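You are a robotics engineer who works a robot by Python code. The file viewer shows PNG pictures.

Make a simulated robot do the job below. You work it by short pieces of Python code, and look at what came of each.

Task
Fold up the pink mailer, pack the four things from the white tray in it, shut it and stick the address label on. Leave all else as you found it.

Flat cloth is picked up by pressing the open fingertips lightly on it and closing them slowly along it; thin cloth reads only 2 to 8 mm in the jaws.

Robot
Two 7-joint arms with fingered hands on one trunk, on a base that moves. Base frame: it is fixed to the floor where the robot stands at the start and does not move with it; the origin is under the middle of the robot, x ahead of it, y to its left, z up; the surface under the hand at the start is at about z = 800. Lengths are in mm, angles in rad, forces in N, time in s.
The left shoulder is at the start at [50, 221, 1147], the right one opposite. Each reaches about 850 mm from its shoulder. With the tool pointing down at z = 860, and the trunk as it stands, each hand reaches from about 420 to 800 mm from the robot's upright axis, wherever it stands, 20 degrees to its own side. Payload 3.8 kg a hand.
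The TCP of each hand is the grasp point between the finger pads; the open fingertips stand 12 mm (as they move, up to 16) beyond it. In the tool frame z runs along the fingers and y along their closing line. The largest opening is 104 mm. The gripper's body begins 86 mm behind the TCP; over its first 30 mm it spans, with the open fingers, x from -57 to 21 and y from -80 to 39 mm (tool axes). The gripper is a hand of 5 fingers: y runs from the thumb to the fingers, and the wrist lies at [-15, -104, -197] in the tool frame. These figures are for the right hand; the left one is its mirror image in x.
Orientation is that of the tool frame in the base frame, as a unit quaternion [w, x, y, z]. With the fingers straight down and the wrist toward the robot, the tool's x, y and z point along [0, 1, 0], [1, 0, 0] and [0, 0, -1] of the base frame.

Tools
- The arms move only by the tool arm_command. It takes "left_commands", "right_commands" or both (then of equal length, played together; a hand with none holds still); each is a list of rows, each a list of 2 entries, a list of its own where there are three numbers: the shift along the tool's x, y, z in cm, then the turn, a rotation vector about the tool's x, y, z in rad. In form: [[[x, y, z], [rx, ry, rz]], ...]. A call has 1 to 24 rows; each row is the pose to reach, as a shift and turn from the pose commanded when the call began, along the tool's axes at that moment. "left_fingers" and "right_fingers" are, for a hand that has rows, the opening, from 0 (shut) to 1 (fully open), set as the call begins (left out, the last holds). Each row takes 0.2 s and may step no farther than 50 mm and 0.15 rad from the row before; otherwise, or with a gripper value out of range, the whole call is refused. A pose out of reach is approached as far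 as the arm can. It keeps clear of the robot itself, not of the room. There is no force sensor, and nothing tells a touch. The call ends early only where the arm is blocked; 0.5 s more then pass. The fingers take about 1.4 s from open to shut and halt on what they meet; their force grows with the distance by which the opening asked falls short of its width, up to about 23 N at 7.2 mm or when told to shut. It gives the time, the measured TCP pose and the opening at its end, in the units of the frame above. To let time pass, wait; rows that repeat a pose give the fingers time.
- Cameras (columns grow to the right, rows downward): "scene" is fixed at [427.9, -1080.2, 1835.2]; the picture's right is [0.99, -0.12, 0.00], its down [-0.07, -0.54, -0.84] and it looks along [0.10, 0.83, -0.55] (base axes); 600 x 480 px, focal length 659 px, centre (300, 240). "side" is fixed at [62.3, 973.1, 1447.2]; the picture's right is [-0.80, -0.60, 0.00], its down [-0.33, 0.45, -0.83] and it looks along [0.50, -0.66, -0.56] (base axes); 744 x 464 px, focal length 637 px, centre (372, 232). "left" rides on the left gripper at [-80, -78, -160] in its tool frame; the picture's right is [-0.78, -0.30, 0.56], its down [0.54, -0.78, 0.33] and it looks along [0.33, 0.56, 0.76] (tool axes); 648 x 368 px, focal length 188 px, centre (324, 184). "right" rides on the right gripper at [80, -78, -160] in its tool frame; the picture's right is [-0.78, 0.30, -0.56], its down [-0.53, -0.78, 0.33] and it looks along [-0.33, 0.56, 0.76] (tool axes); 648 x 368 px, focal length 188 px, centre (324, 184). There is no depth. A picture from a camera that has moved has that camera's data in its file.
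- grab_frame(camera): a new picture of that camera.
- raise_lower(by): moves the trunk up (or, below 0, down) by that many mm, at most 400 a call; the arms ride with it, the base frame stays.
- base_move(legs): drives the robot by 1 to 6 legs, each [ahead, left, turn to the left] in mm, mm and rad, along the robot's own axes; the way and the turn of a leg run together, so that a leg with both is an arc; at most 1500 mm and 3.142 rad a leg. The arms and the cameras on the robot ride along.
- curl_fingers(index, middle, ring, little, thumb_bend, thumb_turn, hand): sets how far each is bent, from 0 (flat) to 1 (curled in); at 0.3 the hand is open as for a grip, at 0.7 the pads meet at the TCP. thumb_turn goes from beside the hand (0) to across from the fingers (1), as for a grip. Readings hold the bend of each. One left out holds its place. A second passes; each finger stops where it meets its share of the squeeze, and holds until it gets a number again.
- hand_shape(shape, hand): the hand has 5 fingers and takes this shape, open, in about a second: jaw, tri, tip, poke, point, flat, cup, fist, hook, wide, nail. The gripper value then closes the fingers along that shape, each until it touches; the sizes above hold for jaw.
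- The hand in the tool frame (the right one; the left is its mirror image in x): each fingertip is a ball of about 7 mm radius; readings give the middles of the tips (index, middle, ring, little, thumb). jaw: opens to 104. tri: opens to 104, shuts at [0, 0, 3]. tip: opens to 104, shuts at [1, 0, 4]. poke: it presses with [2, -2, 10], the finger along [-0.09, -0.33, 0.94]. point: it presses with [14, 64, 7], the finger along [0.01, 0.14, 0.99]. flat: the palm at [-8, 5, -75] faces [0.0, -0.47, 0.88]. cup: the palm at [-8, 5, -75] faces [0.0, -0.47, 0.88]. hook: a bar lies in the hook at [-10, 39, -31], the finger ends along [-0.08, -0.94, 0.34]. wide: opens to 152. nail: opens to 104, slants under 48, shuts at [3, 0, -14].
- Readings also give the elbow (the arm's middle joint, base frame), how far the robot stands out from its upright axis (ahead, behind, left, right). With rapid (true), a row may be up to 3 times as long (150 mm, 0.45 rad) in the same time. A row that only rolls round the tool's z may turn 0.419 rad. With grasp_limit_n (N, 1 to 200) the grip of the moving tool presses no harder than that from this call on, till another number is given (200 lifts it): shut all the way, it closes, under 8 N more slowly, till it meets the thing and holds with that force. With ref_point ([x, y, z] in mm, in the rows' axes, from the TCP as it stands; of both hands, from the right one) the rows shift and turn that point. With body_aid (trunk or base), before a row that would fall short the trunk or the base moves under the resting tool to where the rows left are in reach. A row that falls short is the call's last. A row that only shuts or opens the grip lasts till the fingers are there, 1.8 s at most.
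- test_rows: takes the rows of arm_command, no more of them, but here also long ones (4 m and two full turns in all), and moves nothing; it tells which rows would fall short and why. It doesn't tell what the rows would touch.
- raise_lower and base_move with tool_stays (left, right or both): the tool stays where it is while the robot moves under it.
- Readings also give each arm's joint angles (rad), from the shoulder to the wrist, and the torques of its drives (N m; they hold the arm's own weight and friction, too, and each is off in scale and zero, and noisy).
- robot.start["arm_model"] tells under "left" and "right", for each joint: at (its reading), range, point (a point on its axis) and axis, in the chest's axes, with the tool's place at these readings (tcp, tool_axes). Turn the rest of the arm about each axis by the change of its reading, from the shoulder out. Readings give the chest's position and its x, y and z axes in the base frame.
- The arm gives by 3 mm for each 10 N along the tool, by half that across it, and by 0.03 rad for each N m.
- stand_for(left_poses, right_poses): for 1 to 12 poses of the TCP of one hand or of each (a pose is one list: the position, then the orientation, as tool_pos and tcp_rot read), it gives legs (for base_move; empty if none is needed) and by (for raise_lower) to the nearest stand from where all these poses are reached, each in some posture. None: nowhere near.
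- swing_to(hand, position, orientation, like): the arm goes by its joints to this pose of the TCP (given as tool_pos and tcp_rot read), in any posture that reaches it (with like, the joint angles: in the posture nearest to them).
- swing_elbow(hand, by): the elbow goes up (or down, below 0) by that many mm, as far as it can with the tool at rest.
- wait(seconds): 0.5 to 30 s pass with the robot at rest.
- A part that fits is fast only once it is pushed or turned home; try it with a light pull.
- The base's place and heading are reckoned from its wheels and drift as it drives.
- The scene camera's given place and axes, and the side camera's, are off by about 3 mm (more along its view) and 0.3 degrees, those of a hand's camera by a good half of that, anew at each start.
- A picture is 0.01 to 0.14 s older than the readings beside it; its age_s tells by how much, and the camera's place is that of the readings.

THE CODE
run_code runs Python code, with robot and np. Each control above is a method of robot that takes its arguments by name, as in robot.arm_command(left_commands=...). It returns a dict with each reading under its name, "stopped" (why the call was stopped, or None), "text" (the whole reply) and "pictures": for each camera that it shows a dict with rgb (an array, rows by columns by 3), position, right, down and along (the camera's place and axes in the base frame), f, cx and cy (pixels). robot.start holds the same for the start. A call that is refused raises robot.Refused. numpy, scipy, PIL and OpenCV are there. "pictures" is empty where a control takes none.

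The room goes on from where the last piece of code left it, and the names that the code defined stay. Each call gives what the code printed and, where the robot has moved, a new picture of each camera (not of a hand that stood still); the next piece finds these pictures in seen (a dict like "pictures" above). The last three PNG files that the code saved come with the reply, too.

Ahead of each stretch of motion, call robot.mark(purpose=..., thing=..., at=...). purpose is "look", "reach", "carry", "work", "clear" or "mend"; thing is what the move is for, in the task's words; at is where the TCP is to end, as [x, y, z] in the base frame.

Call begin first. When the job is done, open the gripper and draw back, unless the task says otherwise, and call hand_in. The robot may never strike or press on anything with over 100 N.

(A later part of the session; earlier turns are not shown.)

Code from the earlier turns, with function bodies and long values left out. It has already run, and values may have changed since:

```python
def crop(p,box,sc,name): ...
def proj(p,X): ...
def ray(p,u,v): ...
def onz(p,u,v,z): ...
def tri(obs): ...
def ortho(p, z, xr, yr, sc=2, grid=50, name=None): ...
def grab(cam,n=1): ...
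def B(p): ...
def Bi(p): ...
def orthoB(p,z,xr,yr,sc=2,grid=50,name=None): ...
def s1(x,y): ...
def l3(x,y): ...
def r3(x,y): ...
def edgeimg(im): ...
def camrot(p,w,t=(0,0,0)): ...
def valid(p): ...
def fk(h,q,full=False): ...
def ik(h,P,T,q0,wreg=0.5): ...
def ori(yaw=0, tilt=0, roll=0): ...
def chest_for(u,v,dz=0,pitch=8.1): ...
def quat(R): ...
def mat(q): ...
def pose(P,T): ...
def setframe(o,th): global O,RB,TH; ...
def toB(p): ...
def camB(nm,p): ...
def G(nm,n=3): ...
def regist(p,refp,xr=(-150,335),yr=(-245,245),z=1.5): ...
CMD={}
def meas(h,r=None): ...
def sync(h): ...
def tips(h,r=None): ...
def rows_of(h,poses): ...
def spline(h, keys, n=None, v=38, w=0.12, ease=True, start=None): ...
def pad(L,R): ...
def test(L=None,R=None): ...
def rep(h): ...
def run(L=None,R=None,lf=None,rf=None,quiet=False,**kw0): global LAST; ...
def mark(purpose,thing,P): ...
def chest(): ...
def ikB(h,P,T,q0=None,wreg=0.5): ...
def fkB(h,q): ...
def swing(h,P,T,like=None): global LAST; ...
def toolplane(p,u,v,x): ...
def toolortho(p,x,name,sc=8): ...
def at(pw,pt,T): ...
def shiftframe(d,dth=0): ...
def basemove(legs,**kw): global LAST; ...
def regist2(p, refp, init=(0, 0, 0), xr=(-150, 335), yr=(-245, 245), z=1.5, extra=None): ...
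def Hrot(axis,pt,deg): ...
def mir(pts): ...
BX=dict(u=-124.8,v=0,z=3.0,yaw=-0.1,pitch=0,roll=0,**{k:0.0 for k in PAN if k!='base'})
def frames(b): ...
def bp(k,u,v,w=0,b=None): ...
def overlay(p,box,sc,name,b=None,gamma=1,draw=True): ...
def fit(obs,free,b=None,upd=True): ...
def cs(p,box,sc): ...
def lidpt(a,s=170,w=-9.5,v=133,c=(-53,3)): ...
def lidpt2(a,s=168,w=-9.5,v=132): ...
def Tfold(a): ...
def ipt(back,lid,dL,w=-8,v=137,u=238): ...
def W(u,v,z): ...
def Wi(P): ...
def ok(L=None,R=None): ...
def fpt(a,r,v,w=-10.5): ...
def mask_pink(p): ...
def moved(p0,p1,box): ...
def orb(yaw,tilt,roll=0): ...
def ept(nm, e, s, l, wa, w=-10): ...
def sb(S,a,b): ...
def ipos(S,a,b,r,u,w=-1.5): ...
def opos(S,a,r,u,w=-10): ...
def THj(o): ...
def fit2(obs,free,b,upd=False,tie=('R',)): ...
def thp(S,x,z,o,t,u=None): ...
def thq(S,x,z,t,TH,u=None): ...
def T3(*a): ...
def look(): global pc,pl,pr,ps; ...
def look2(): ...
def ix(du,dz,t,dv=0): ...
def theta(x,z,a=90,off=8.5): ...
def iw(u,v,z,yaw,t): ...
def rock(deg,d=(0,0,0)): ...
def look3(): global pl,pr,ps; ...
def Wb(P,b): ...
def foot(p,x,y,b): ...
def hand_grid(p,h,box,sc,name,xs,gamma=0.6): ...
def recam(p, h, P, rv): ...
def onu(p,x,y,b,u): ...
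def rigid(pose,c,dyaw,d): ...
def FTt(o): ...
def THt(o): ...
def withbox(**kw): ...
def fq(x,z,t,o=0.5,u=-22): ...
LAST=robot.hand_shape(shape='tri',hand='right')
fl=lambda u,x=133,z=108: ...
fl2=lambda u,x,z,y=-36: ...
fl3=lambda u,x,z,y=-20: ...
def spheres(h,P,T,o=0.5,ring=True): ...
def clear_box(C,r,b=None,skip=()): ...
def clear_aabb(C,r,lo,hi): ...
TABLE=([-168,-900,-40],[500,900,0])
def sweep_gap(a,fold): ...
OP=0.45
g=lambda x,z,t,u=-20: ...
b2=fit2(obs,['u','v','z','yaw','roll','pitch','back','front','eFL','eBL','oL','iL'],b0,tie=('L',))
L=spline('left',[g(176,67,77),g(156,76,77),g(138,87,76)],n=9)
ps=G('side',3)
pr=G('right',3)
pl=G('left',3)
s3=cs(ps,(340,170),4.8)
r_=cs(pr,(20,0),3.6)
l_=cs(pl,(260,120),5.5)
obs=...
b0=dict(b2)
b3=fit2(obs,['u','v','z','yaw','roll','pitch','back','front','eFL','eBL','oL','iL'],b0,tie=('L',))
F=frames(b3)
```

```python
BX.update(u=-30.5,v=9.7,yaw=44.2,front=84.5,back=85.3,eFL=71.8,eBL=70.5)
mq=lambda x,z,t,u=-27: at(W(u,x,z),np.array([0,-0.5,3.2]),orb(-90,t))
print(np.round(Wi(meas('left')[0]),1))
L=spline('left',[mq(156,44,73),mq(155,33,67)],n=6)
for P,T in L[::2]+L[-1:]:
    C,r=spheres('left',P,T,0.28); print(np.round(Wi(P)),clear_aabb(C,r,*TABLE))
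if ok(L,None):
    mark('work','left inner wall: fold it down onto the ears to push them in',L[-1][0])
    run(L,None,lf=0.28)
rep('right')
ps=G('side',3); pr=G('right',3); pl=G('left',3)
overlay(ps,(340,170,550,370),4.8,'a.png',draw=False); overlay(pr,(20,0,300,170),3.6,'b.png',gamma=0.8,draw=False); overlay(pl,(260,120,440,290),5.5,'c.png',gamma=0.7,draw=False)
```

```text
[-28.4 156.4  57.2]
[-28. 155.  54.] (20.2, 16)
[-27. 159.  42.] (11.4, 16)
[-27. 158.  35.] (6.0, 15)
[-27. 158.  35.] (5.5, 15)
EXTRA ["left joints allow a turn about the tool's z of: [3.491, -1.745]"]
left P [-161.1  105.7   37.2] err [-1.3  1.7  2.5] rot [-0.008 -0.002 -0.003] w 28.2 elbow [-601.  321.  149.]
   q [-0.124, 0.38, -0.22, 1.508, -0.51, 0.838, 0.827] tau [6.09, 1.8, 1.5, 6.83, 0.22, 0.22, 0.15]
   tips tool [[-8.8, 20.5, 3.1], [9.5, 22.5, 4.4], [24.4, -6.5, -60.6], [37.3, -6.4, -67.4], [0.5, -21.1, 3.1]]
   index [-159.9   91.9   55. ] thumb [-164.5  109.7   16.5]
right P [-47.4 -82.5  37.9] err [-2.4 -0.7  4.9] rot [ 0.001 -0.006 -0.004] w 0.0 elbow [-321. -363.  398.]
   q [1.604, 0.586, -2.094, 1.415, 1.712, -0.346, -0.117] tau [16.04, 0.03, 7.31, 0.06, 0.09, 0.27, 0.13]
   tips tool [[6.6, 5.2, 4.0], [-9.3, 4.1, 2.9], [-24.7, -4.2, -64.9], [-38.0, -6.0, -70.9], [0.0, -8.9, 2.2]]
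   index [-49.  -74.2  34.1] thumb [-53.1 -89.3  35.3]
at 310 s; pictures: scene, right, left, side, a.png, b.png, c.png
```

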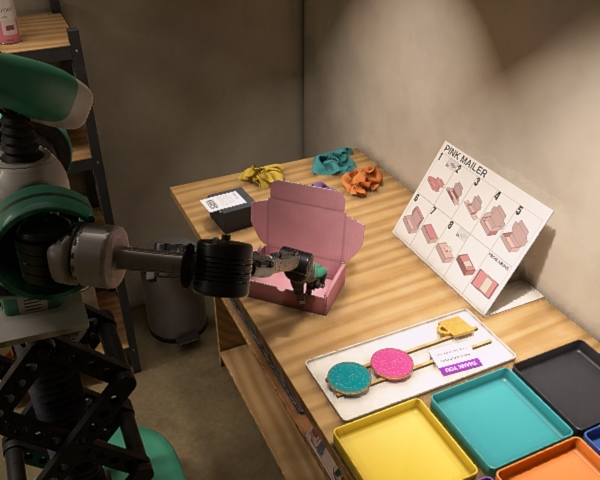

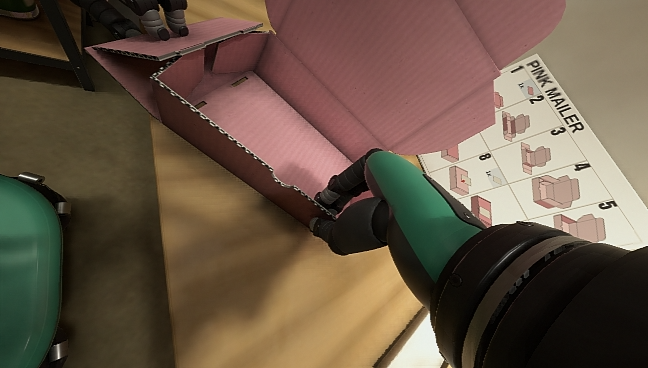

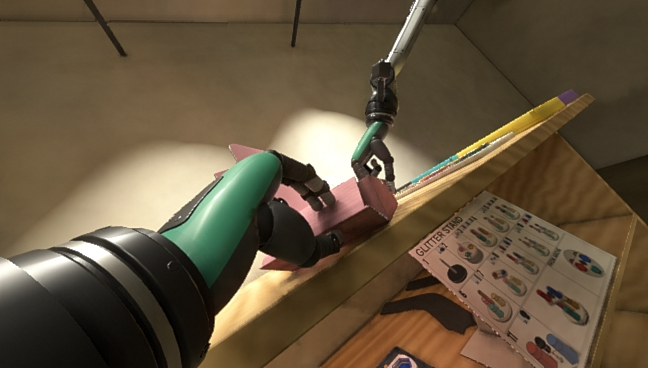

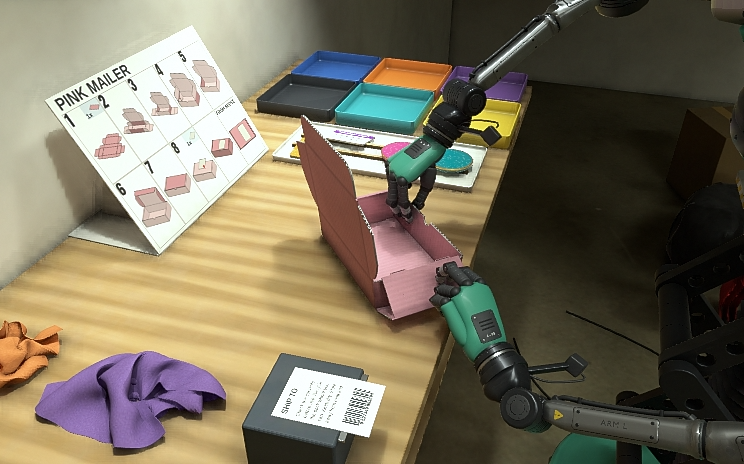

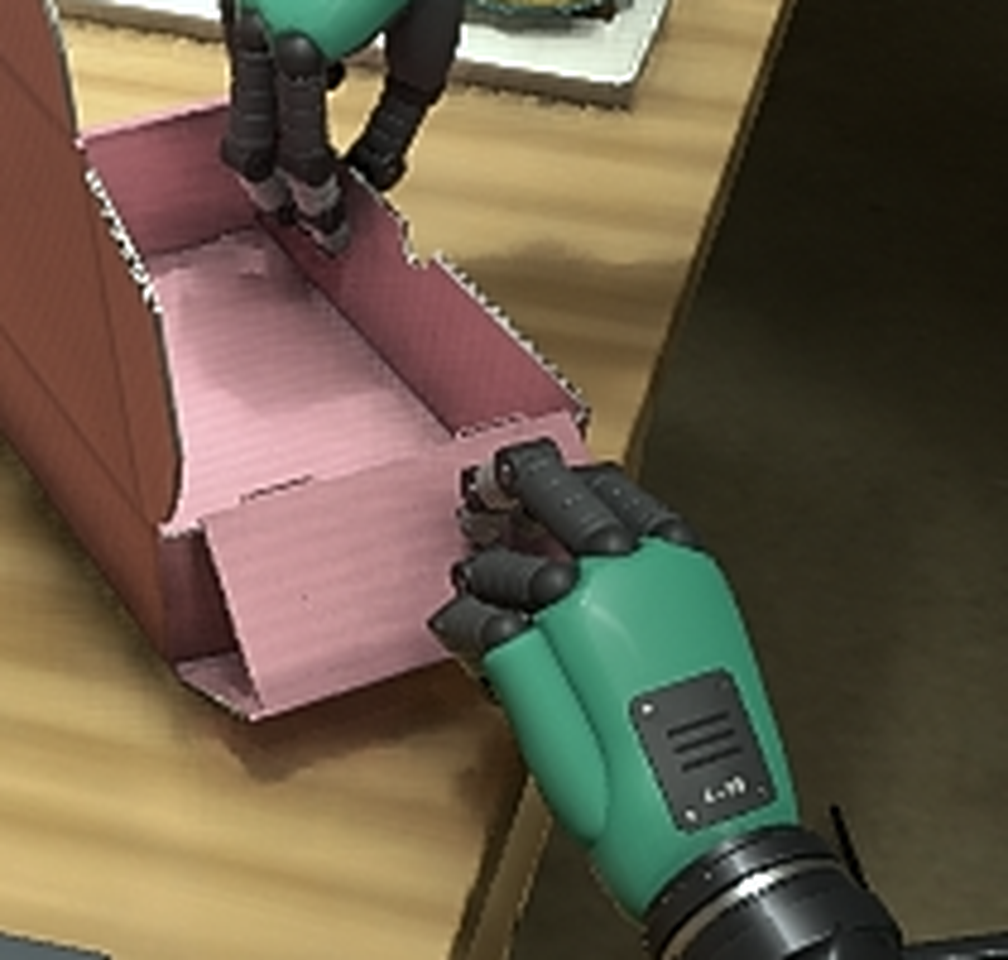

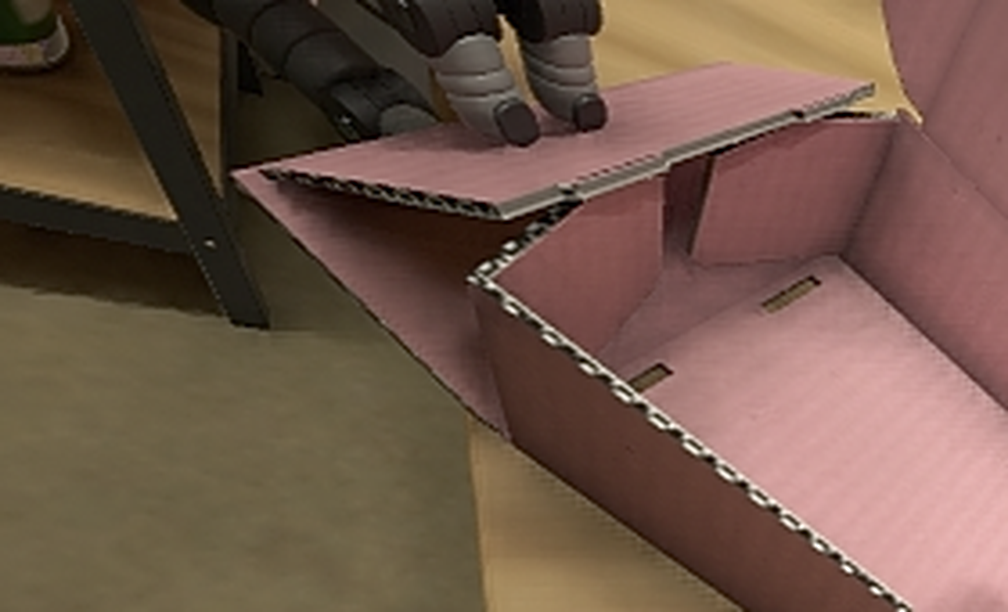

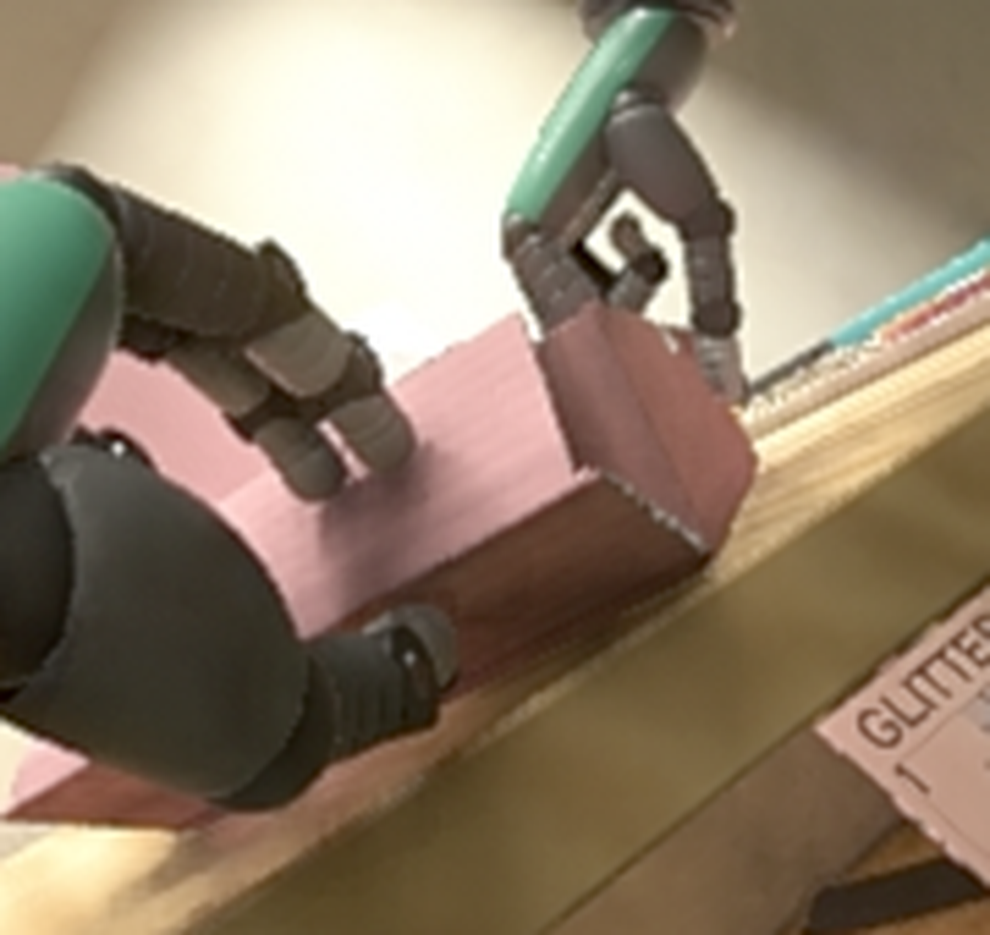

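```python
s3=cs(ps,(340,170),4.8); r_=cs(pr,(20,0),3.6); l_=cs(pl,(260,120),5.5)
obs=[s3(203,517,'iL',66,240),s3(250,718,'oL',73,176),s3(172,667,'back',72,113),s3(163,527,'back',131,113),s3(417,267,'front',-121,0),s3(262,222,'base',-70,-108),
 r_(235,174,'oL',-73,176),r_(478,278,'front',-131,113),r_(510,441,'front',-72,113),r_(842,256,'base',72,113),r_(900,117,'back',131,113),r_(694,255,'eBL',77,178),r_(663,278,'eFL',-79,180),r_(497,212,'iL',-66,240),r_(873,90,'iL',66,240),
 l_(520,314,'iL',-66,240),l_(595,470,'oL',-73,176),l_(712,555,'oL',-73,116),l_(595,305,'front',-131,113),l_(755,460,'front',-72,-113)]
b0=dict(b3); b0.update(oL=22,sL=62,iL=62)
b3=fit2(obs,['u','v','z','yaw','roll','pitch','back','front','eFL','eBL','oL','iL'],b0,tie=('L',))
overlay(pr,(20,0,300,170),3.6,'b.png',gamma=0.8,b=b3)
print(np.round([Wb(t,b3) for t in tips('left')],1)); print(LAST['left_bend'])
F=frames(b3)
for k,u,v in [('oL',0,176),('iL',0,240),('eFL',-77,178),('eBL',77,178),('eFL',-113,180),('eFL',-126,157)]: print(k,np.round(Wb((F[k]@[u,v,0,1])[:3],b3),1),np.round((F[k]@[u,v,0,1])[2],1))
```

```text
{'u': -30.1, 'v': 10.0, 'z': 1.9, 'yaw': 43.8, 'roll': 0.1, 'pitch': 0.2, 'back': 85.9, 'front': 84.6, 'eFL': 78.6, 'eBL': 74.6, 'oL': 26.9, 'iL': 61.4} res [-0.6, 1.4, -0.3, -0.7, 0.1, 0.6, -0.4, 0.5, 0.2, -0.9, 0.5, 2.1, 0.9, 0.5, -1.1, -0.7, 2.3, 1.0, 0.1, 0.7, 0.7, -1.5, -0.9, 0.8, 0.0, -0.1, -1.0, 0.3, -0.2, -0.1, 0.4, -0.1, -0.1, -1.3, 0.8, 0.3, -2.0, -0.9, 0.9, -0.0]
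[[-36.8 149.1  56.1]
 [-18.5 147.2  57.3]
 [ -3.8 218.4  55.3]
 [  9.1 224.7  57.9]
 [-27.8 165.1  17.6]]
[0.6, 0.58, 0.99, 1.0, 0.6, 1.0]
oL [  0.  169.5  30.2] 29.2
iL [ -0.  119.6  65.5] 64.4
eFL [ -9.  125.8  14. ] 13.0
eBL [  9.9 130.3  12.5] 11.5
eFL [-10.5 126.2  50.1] 49.0
eFL [-34.2 121.7  60.9] 59.8
at 310 s; pictures: b.png
```

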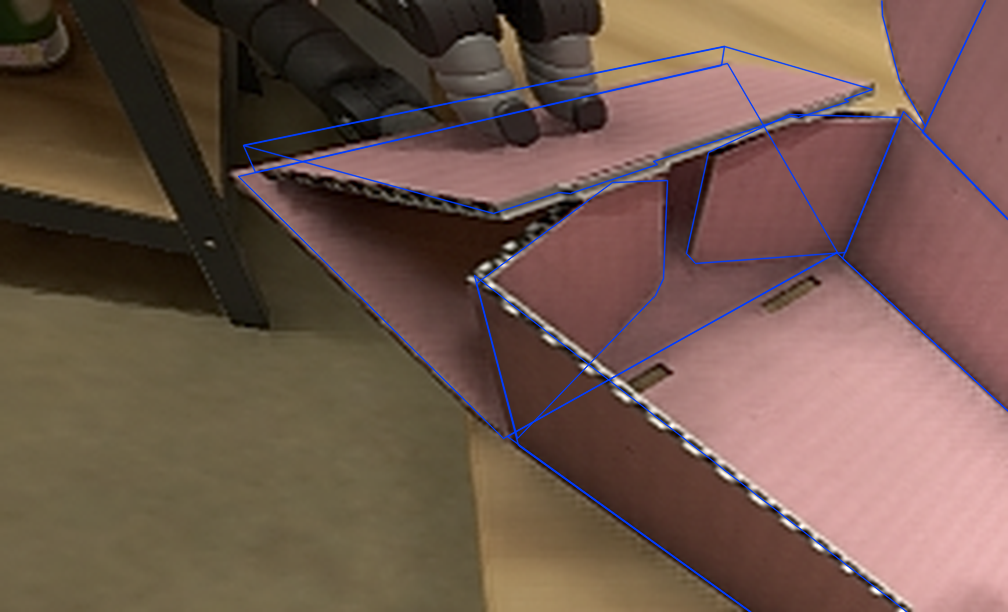

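```python
BX.update(u=-30.1,v=10.0,yaw=43.8)
L=spline('left',[mq(150.5,41,57),mq(143,48,49),mq(137,53,46)],n=9)
if ok(L,None):
    mark('work','left side wall: raise it over the ears',L[-1][0])
    run(L,None)
rep('right')
ps=G('side',3); pr=G('right',3); pl=G('left',3)
overlay(ps,(340,170,550,370),4.8,'a.png',draw=False); overlay(pr,(40,0,320,170),3.6,'b.png',gamma=0.8,draw=False); overlay(pl,(260,120,440,290),5.5,'c.png',gamma=0.7,draw=False)
```

```text
EXTRA ["left joints allow a turn about the tool's z of: [4.189, -2.269]"]
left P [-147.3   93.    55.1] err [-1.6  1.4 -0.5] rot [-0.001  0.001 -0.005] w 26.8 elbow [-562.  413.  206.]
   q [0.031, 0.782, -0.529, 1.831, -0.66, 0.251, 1.265] tau [8.76, 3.2, 4.01, 6.93, 0.33, 0.44, 0.11]
   tips tool [[-7.6, 19.6, 4.2], [9.5, 20.0, 3.4], [24.4, -6.5, -60.6], [36.1, -6.8, -67.1], [0.2, -22.4, 2.8]]
   index [-141.4   75.7   66.3] thumb [-156.5  103.    37. ]
right P [-47.  -82.5  37.8] err [-2.  -0.6  4.8] rot [ 0.001 -0.006 -0.006] w 0.0 elbow [-321. -364.  397.]
   q [1.606, 0.586, -2.094, 1.415, 1.712, -0.346, -0.117] tau [15.67, 0.48, 7.07, 0.15, 0.09, 0.28, 0.09]
   tips tool [[6.6, 5.2, 4.0], [-9.3, 4.1, 2.9], [-24.7, -4.2, -64.9], [-38.0, -6.0, -70.9], [0.0, -8.9, 2.2]]
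   index [-48.5 -74.1  34. ] thumb [-52.7 -89.2  35.2]
at 313 s; pictures: scene, left, side, a.png, b.png, c.png
```

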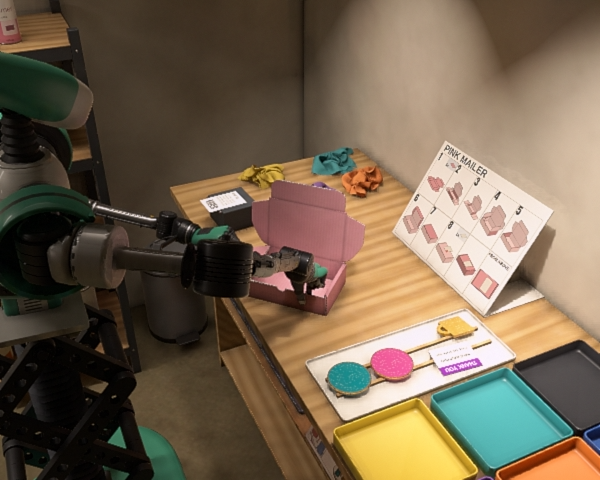

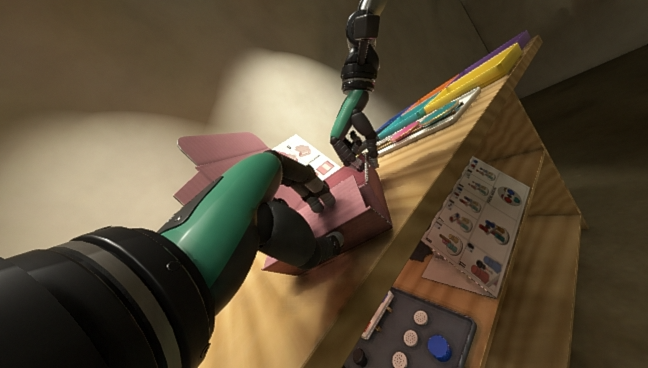

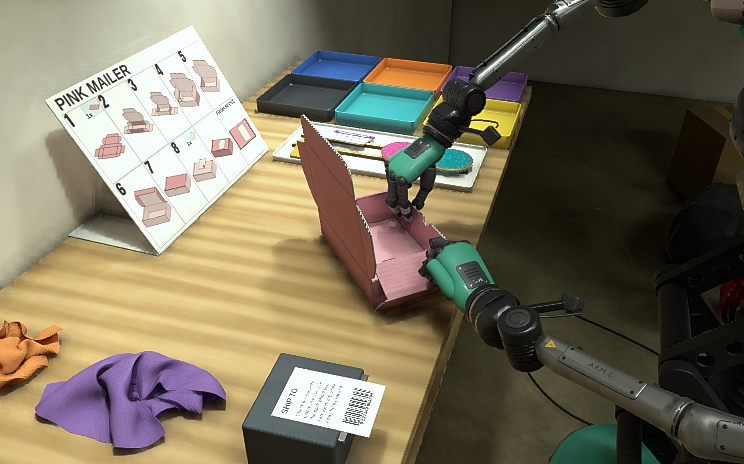

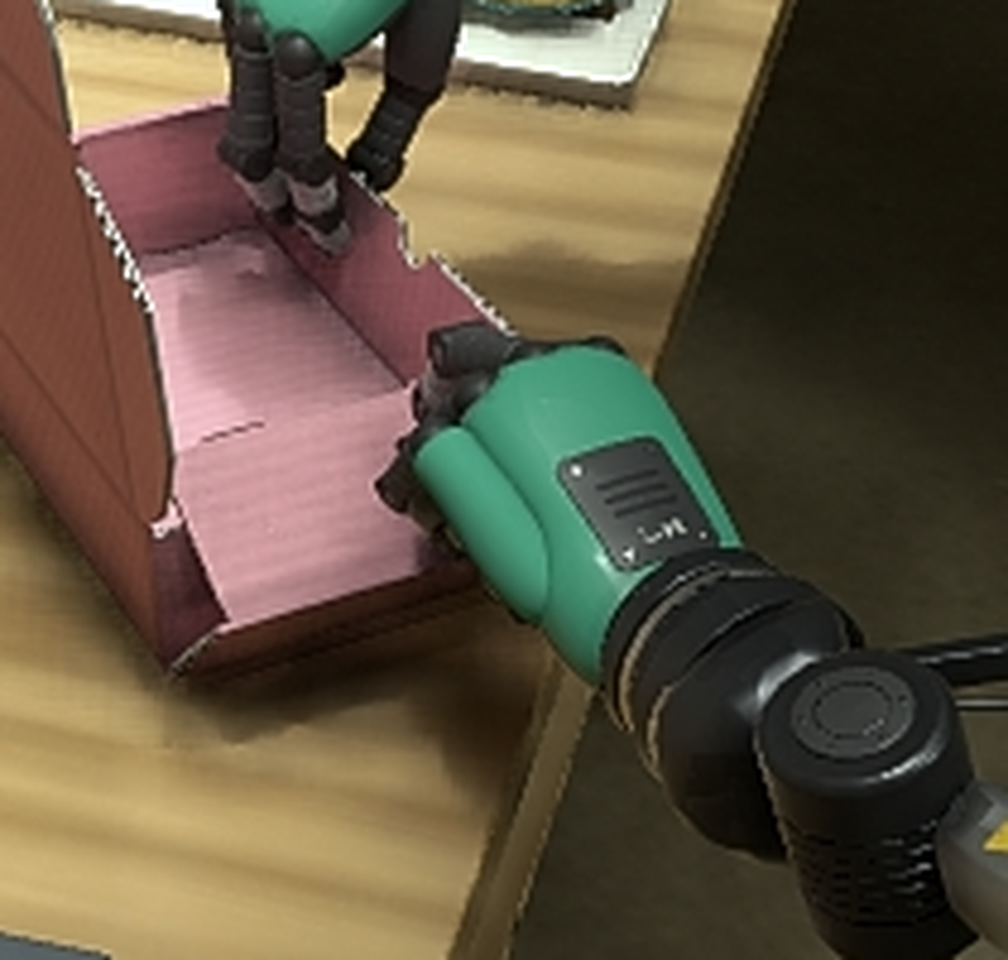

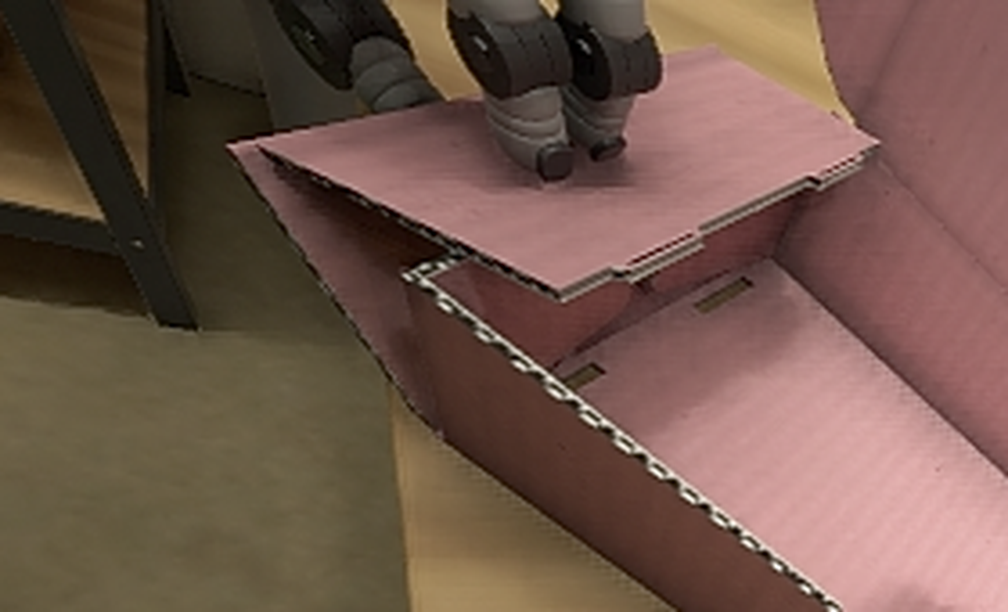

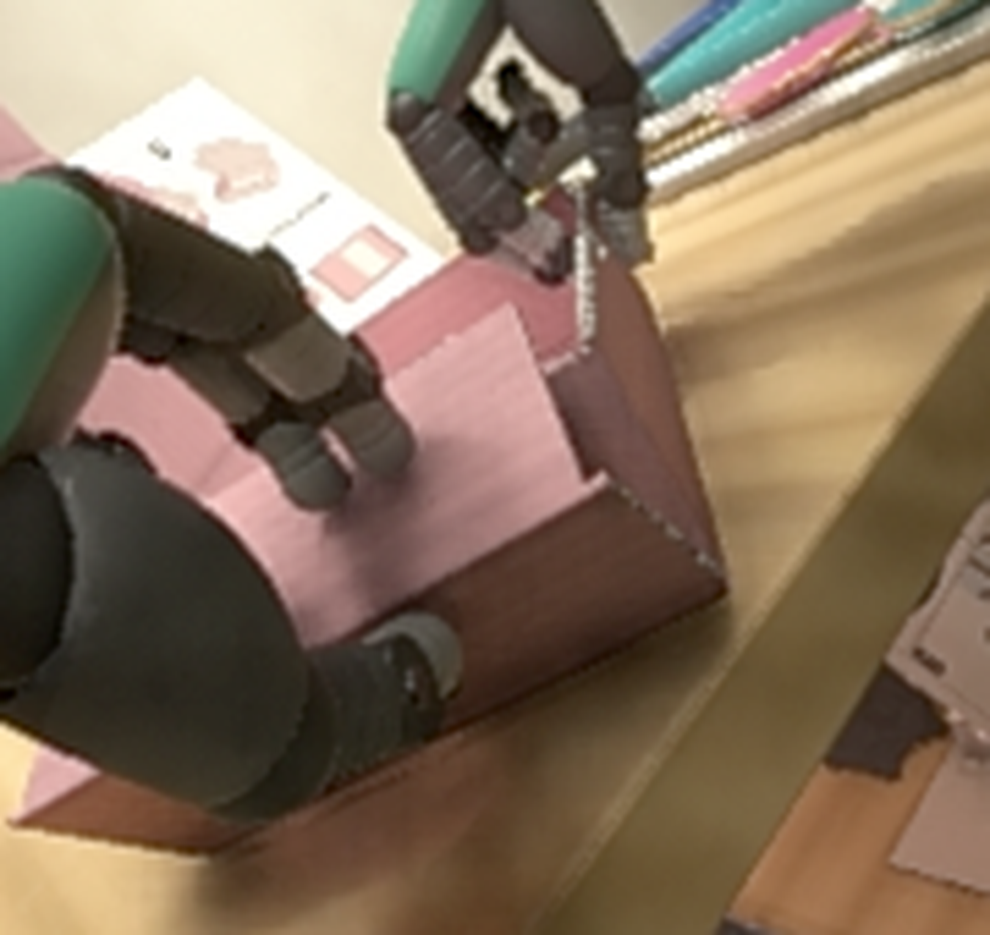

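```python
L=spline('left',[mq(130,59,50),mq(116.3,63.5,43),mq(101.3,62.7,33),mq(98.3,56,21)],n=12)
if ok(L,None):
    mark('work','left side wall: stand it up and tip the inner wall over',L[-1][0])
    run(L,None,lf=0.4)
rep('right'); print(np.round([Wi(t) for t in tips('left')],1))
ps=G('side',3); pr=G('right',3); pl=G('left',3)
overlay(ps,(340,170,550,370),4.8,'a.png',draw=False); overlay(pr,(70,0,310,170),4.2,'b.png',gamma=0.8,draw=False); overlay(pl,(260,120,440,290),5.5,'c.png',gamma=0.7,draw=False)
```

```text
EXTRA ["left joints allow a turn about the tool's z of: [5.236, -2.793]"]
left P [-117.4   64.3   60.6] err [0.7 1.5 1.4] rot [-0.007 -0.001 -0.002] w 37.7 elbow [-380.  429.  376.]
   q [1.477, 0.892, -2.035, 1.868, -0.106, -0.232, 1.518] tau [13.21, -0.61, 5.3, 1.58, -0.35, 0.05, 0.04]
   tips tool [[-8.8, 23.6, 3.8], [8.8, 25.8, 4.0], [23.8, -6.8, -56.6], [37.3, -8.3, -62.5], [-0.3, -26.4, 3.2]]
   index [-107.7   41.3   65.7] thumb [-133.9   81.    48. ]
right P [-45.3 -81.5  37.7] err [-0.3  0.3  4.7] rot [ 0.002 -0.009 -0.006] w 0.0 elbow [-321. -366.  393.]
   q [1.58, 0.595, -2.059, 1.41, 1.684, -0.361, -0.113] tau [15.22, 0.43, 7.4, 0.28, 0.2, 0.17, 0.09]
   tips tool [[6.6, 5.2, 4.0], [-9.3, 4.1, 2.9], [-24.7, -4.2, -64.9], [-38.0, -6.0, -70.9], [-1.0, -8.2, 1.8]]
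   index [-46.9 -73.2  33.9] thumb [-49.8 -88.4  35.6]
[[-34.3  76.3  65.7]
 [-16.7  74.1  66.2]
 [ -1.4 126.5 110.8]
 [ 12.1 130.  115.6]
 [-25.8 123.   48. ]]
at 316 s; pictures: scene, left, side, a.png, b.png, c.png
```

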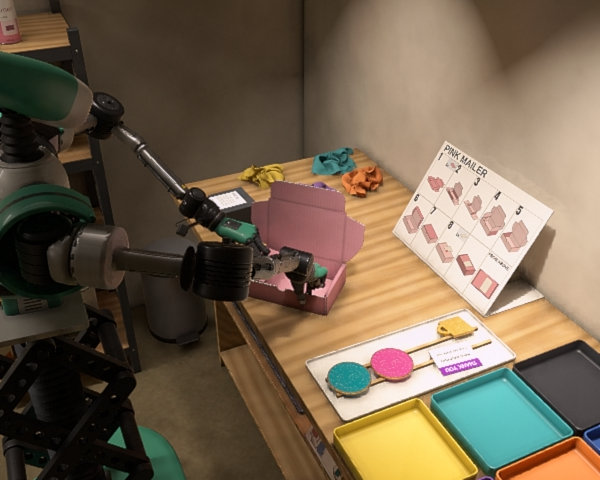

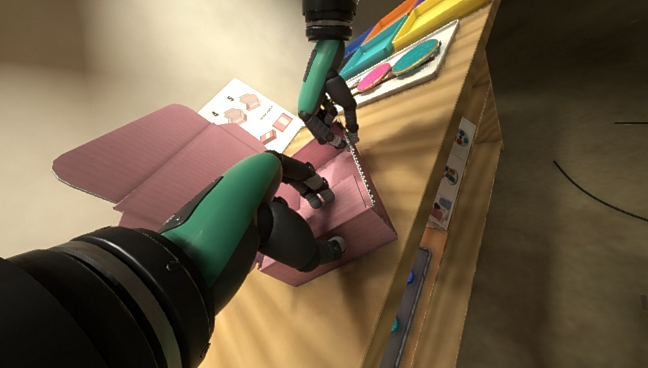

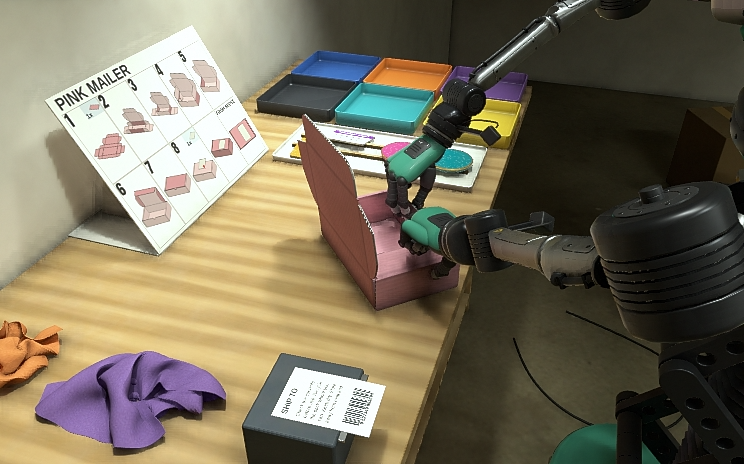

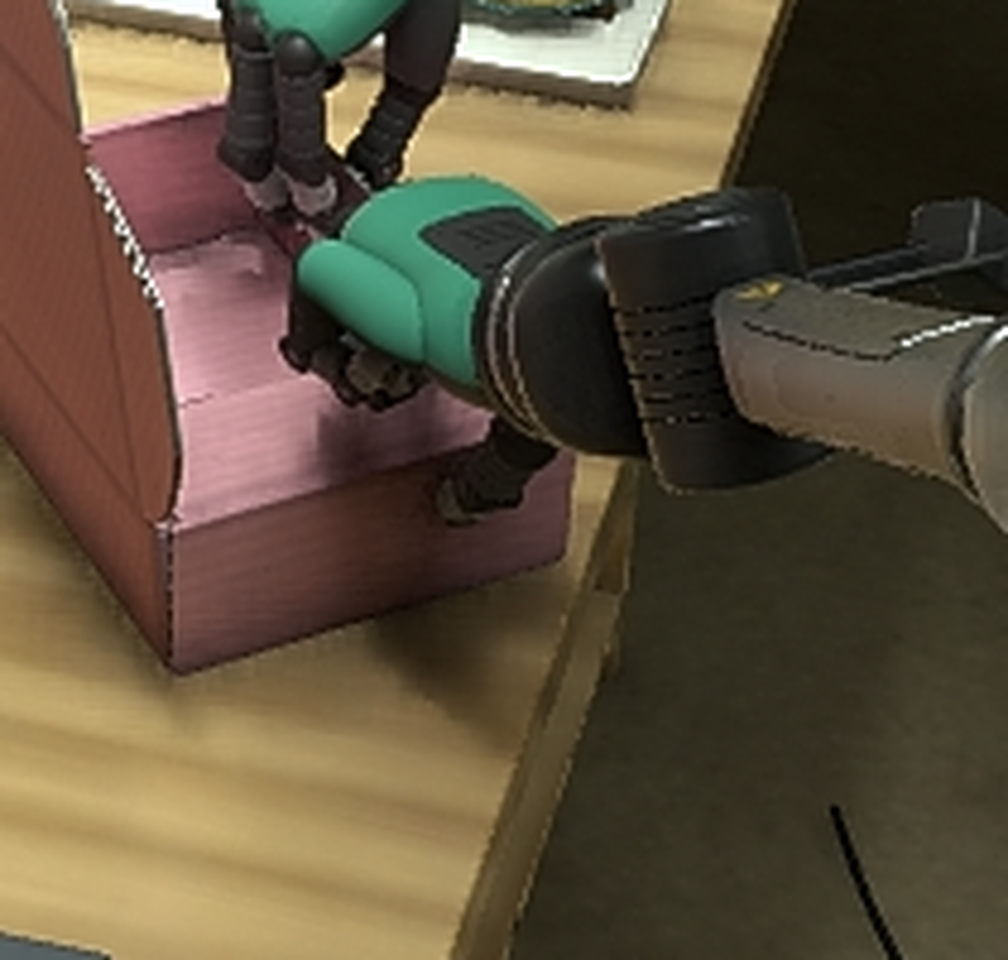

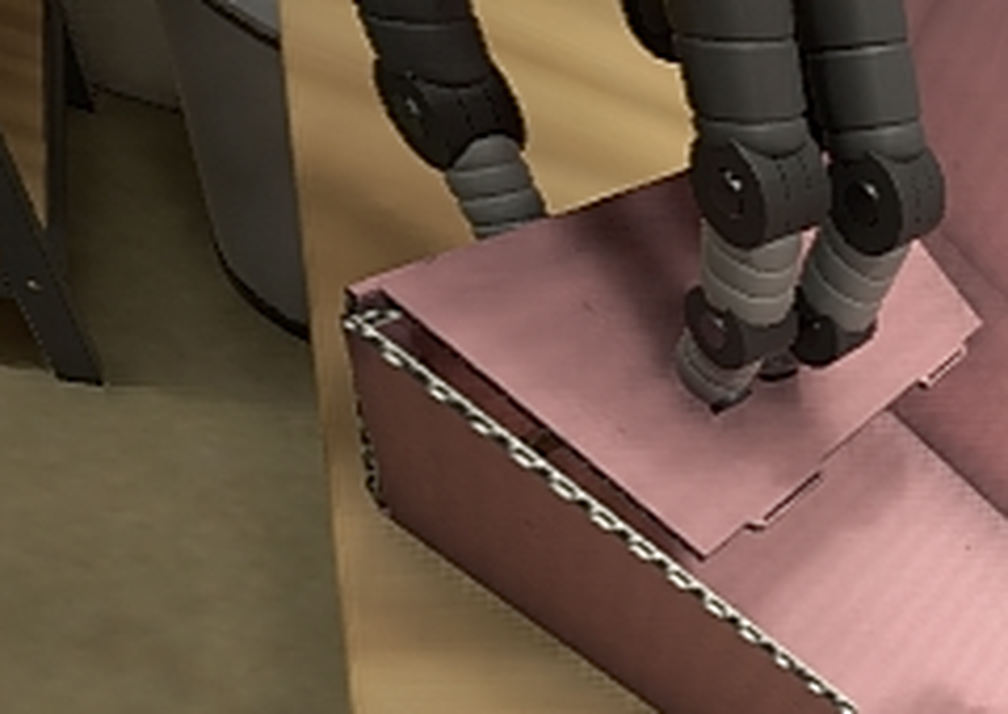

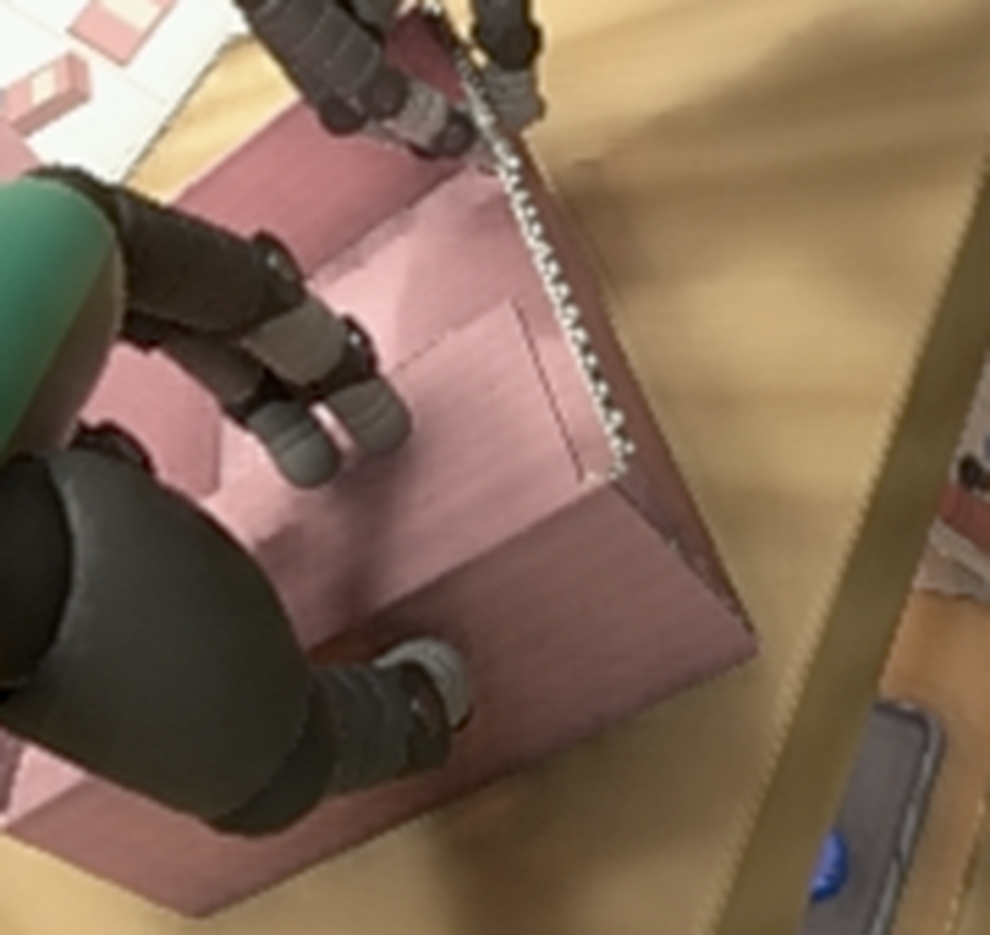

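```python
pr=G('right',10); pl=G('left',8)
r_=cs(pr,(70,0),4.2); l_=cs(pl,(260,120),5.5); s3=cs(ps,(340,170),4.8)
obs=[r_(350,293,'oL',-73,176),r_(352,322,'front',-131,113),r_(383,508,'front',-72,113),r_(705,556,'iL',-66,240),r_(981,325,'iL',66,240),r_(893,412,'base',72,90),
 l_(516,300,'iL',-66,240),l_(608,484,'oL',-73,176),l_(755,650,'oL',-73,116),l_(627,450,'front',-131,113),l_(203,912,'oL',73,116),s3(172,528,'oL',73,176),s3(174,670,'oL',73,116),s3(566,552,'oL',-73,116),s3(262,222,'base',-70,-108)]
obs.pop(5)
b0=dict(BX); b0.update(oL=90,sL=96,iL=0,eFL=90,eBL=90)
b3=fit2(obs,['u','v','z','yaw','front','oL','sL'],b0,tie=())
overlay(pr,(145,55,215,115),14,'b.png',gamma=0.6,draw=False); overlay(pr,(145,55,215,115),14,'a.png',gamma=0.6,b=b3)
overlay(pl,(345,170,405,245),13,'c.png',gamma=0.7,draw=False)
```

```text
{'u': -30.0, 'v': 9.2, 'z': 2.0, 'yaw': 43.5, 'front': 85.2, 'oL': 89.6, 'sL': 96.9} res [0.2, -1.8, -0.5, -1.4, 3.2, 2.4, -0.1, 0.4, 1.0, 0.1, 0.2, 0.1, 0.3, -1.4, 2.3, -0.9, 0.4, 0.5, -0.9, 0.8, 0.3, 0.2, -0.4, 1.0, -0.0, 1.1, 0.9, 1.7]
at 316 s; pictures: b.png, a.png, c.png
```

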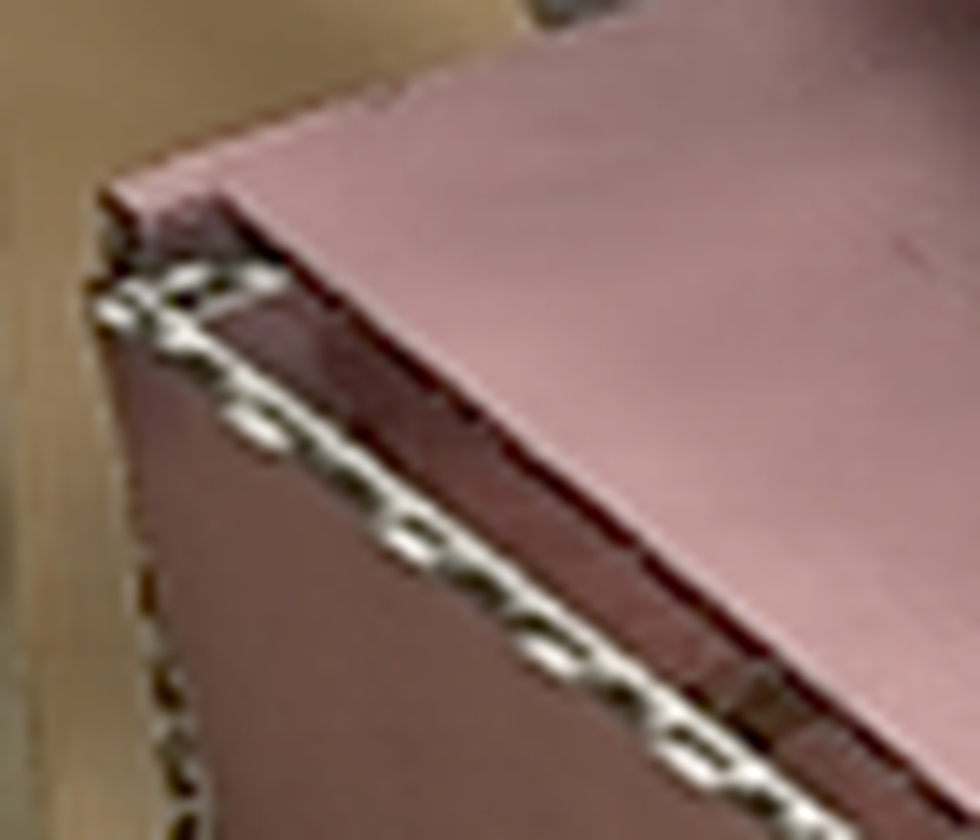

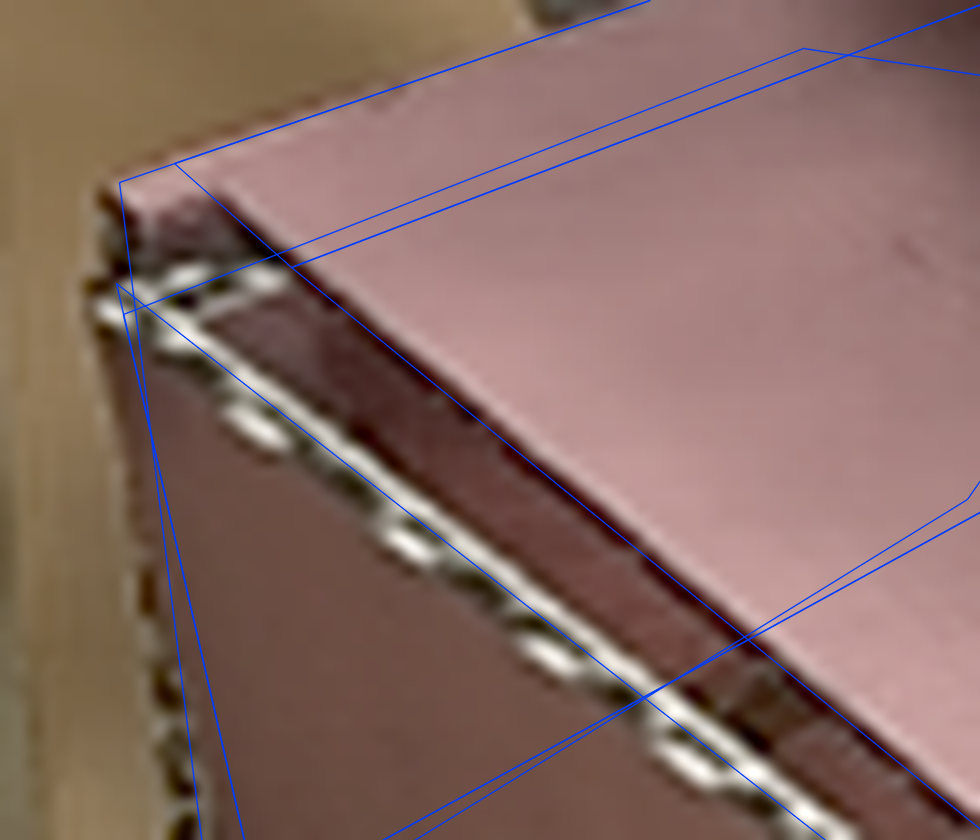

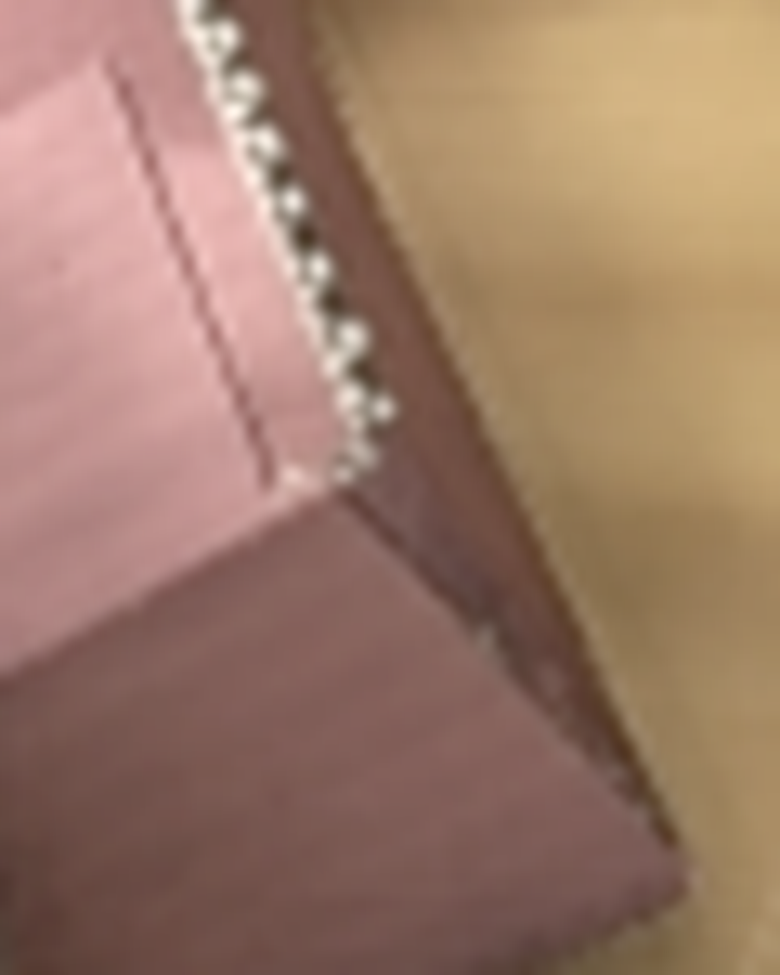

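```python
BX.update(u=-30.0,v=9.2,yaw=43.5,oL=90,sL=97,iL=0,eFL=90,eBL=90,front=85.2)
L=spline('left',[mq(99,44,14),mq(102,35,4)],n=7)
if ok(L,None):
    mark('work','left inner wall: roll it down and press it out against the ears',mq(113,29,0)[0])
    run(L,None,quiet=True)
    print(np.round([Wi(t) for t in tips('left')],1), np.round(meas('left')[0]-CMD['left'][0],1))
    pr0=G('right',3); overlay(pr0,(100,0,310,150),4.8,'a.png',gamma=0.7,draw=False)
    L=spline('left',[mq(113,29,0)],n=8)
    run(L,None,lf=0)
rep('right'); print(np.round([Wi(t) for t in tips('left')],1))
ps=G('side',3); pr=G('right',4); pl=G('left',3)
overlay(pr,(100,0,310,150),4.8,'b.png',gamma=0.7,draw=False)
```

```text
EXTRA ["left joints allow a turn about the tool's z of: [6.283, -2.793]"]
[[-36.4  72.5  37. ]
 [-20.1  73.5  38.2]
 [ -4.8 112.6  95.3]
 [  9.5 114.8 101.1]
 [-27.5 130.9  34.6]] [-1.2 -0.6  1.7]
EXTRA ["left joints allow a turn about the tool's z of: [0.0, -2.967]"]
left P [-127.6   72.6   31.6] err [-0.6  0.4 -0.6] rot [-0.006 -0.001 -0.005] w 30.0 elbow [-315.  334.  476.]
   q [1.925, 0.461, -2.564, 1.761, 0.532, -0.166, 1.422] tau [15.42, -0.92, 3.87, -1.63, -0.32, 0.08, 0.18]
   tips tool [[-9.3, 26.4, 2.8], [7.9, 26.1, 3.1], [25.0, -7.4, -59.1], [35.8, -6.9, -64.8], [0.0, -11.8, 2.2]]
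   index [-116.3   46.9   29. ] thumb [-135.7   81.2   29.3]
right P [-45.9 -80.5  38. ] err [-0.9  1.4  5. ] rot [ 0.004 -0.008 -0.004] w 0.0 elbow [-324. -367.  395.]
   q [1.573, 0.592, -2.058, 1.405, 1.688, -0.36, -0.119] tau [15.79, 1.39, 6.69, 0.02, 0.04, 0.1, 0.06]
   tips tool [[6.6, 5.2, 4.0], [-9.3, 4.1, 2.9], [-24.7, -4.2, -64.9], [-38.0, -6.0, -70.9], [-0.7, -6.7, 2.4]]
   index [-47.5 -72.1  34.2] thumb [-49.6 -86.   35.3]
[[-36.6  86.8  29. ]
 [-19.4  87.   28.6]
 [ -1.9 120.7  90.6]
 [  8.9 120.2  96.3]
 [-27.1 124.9  29.3]]
at 320 s; pictures: scene, left, side, a.png, b.png
```

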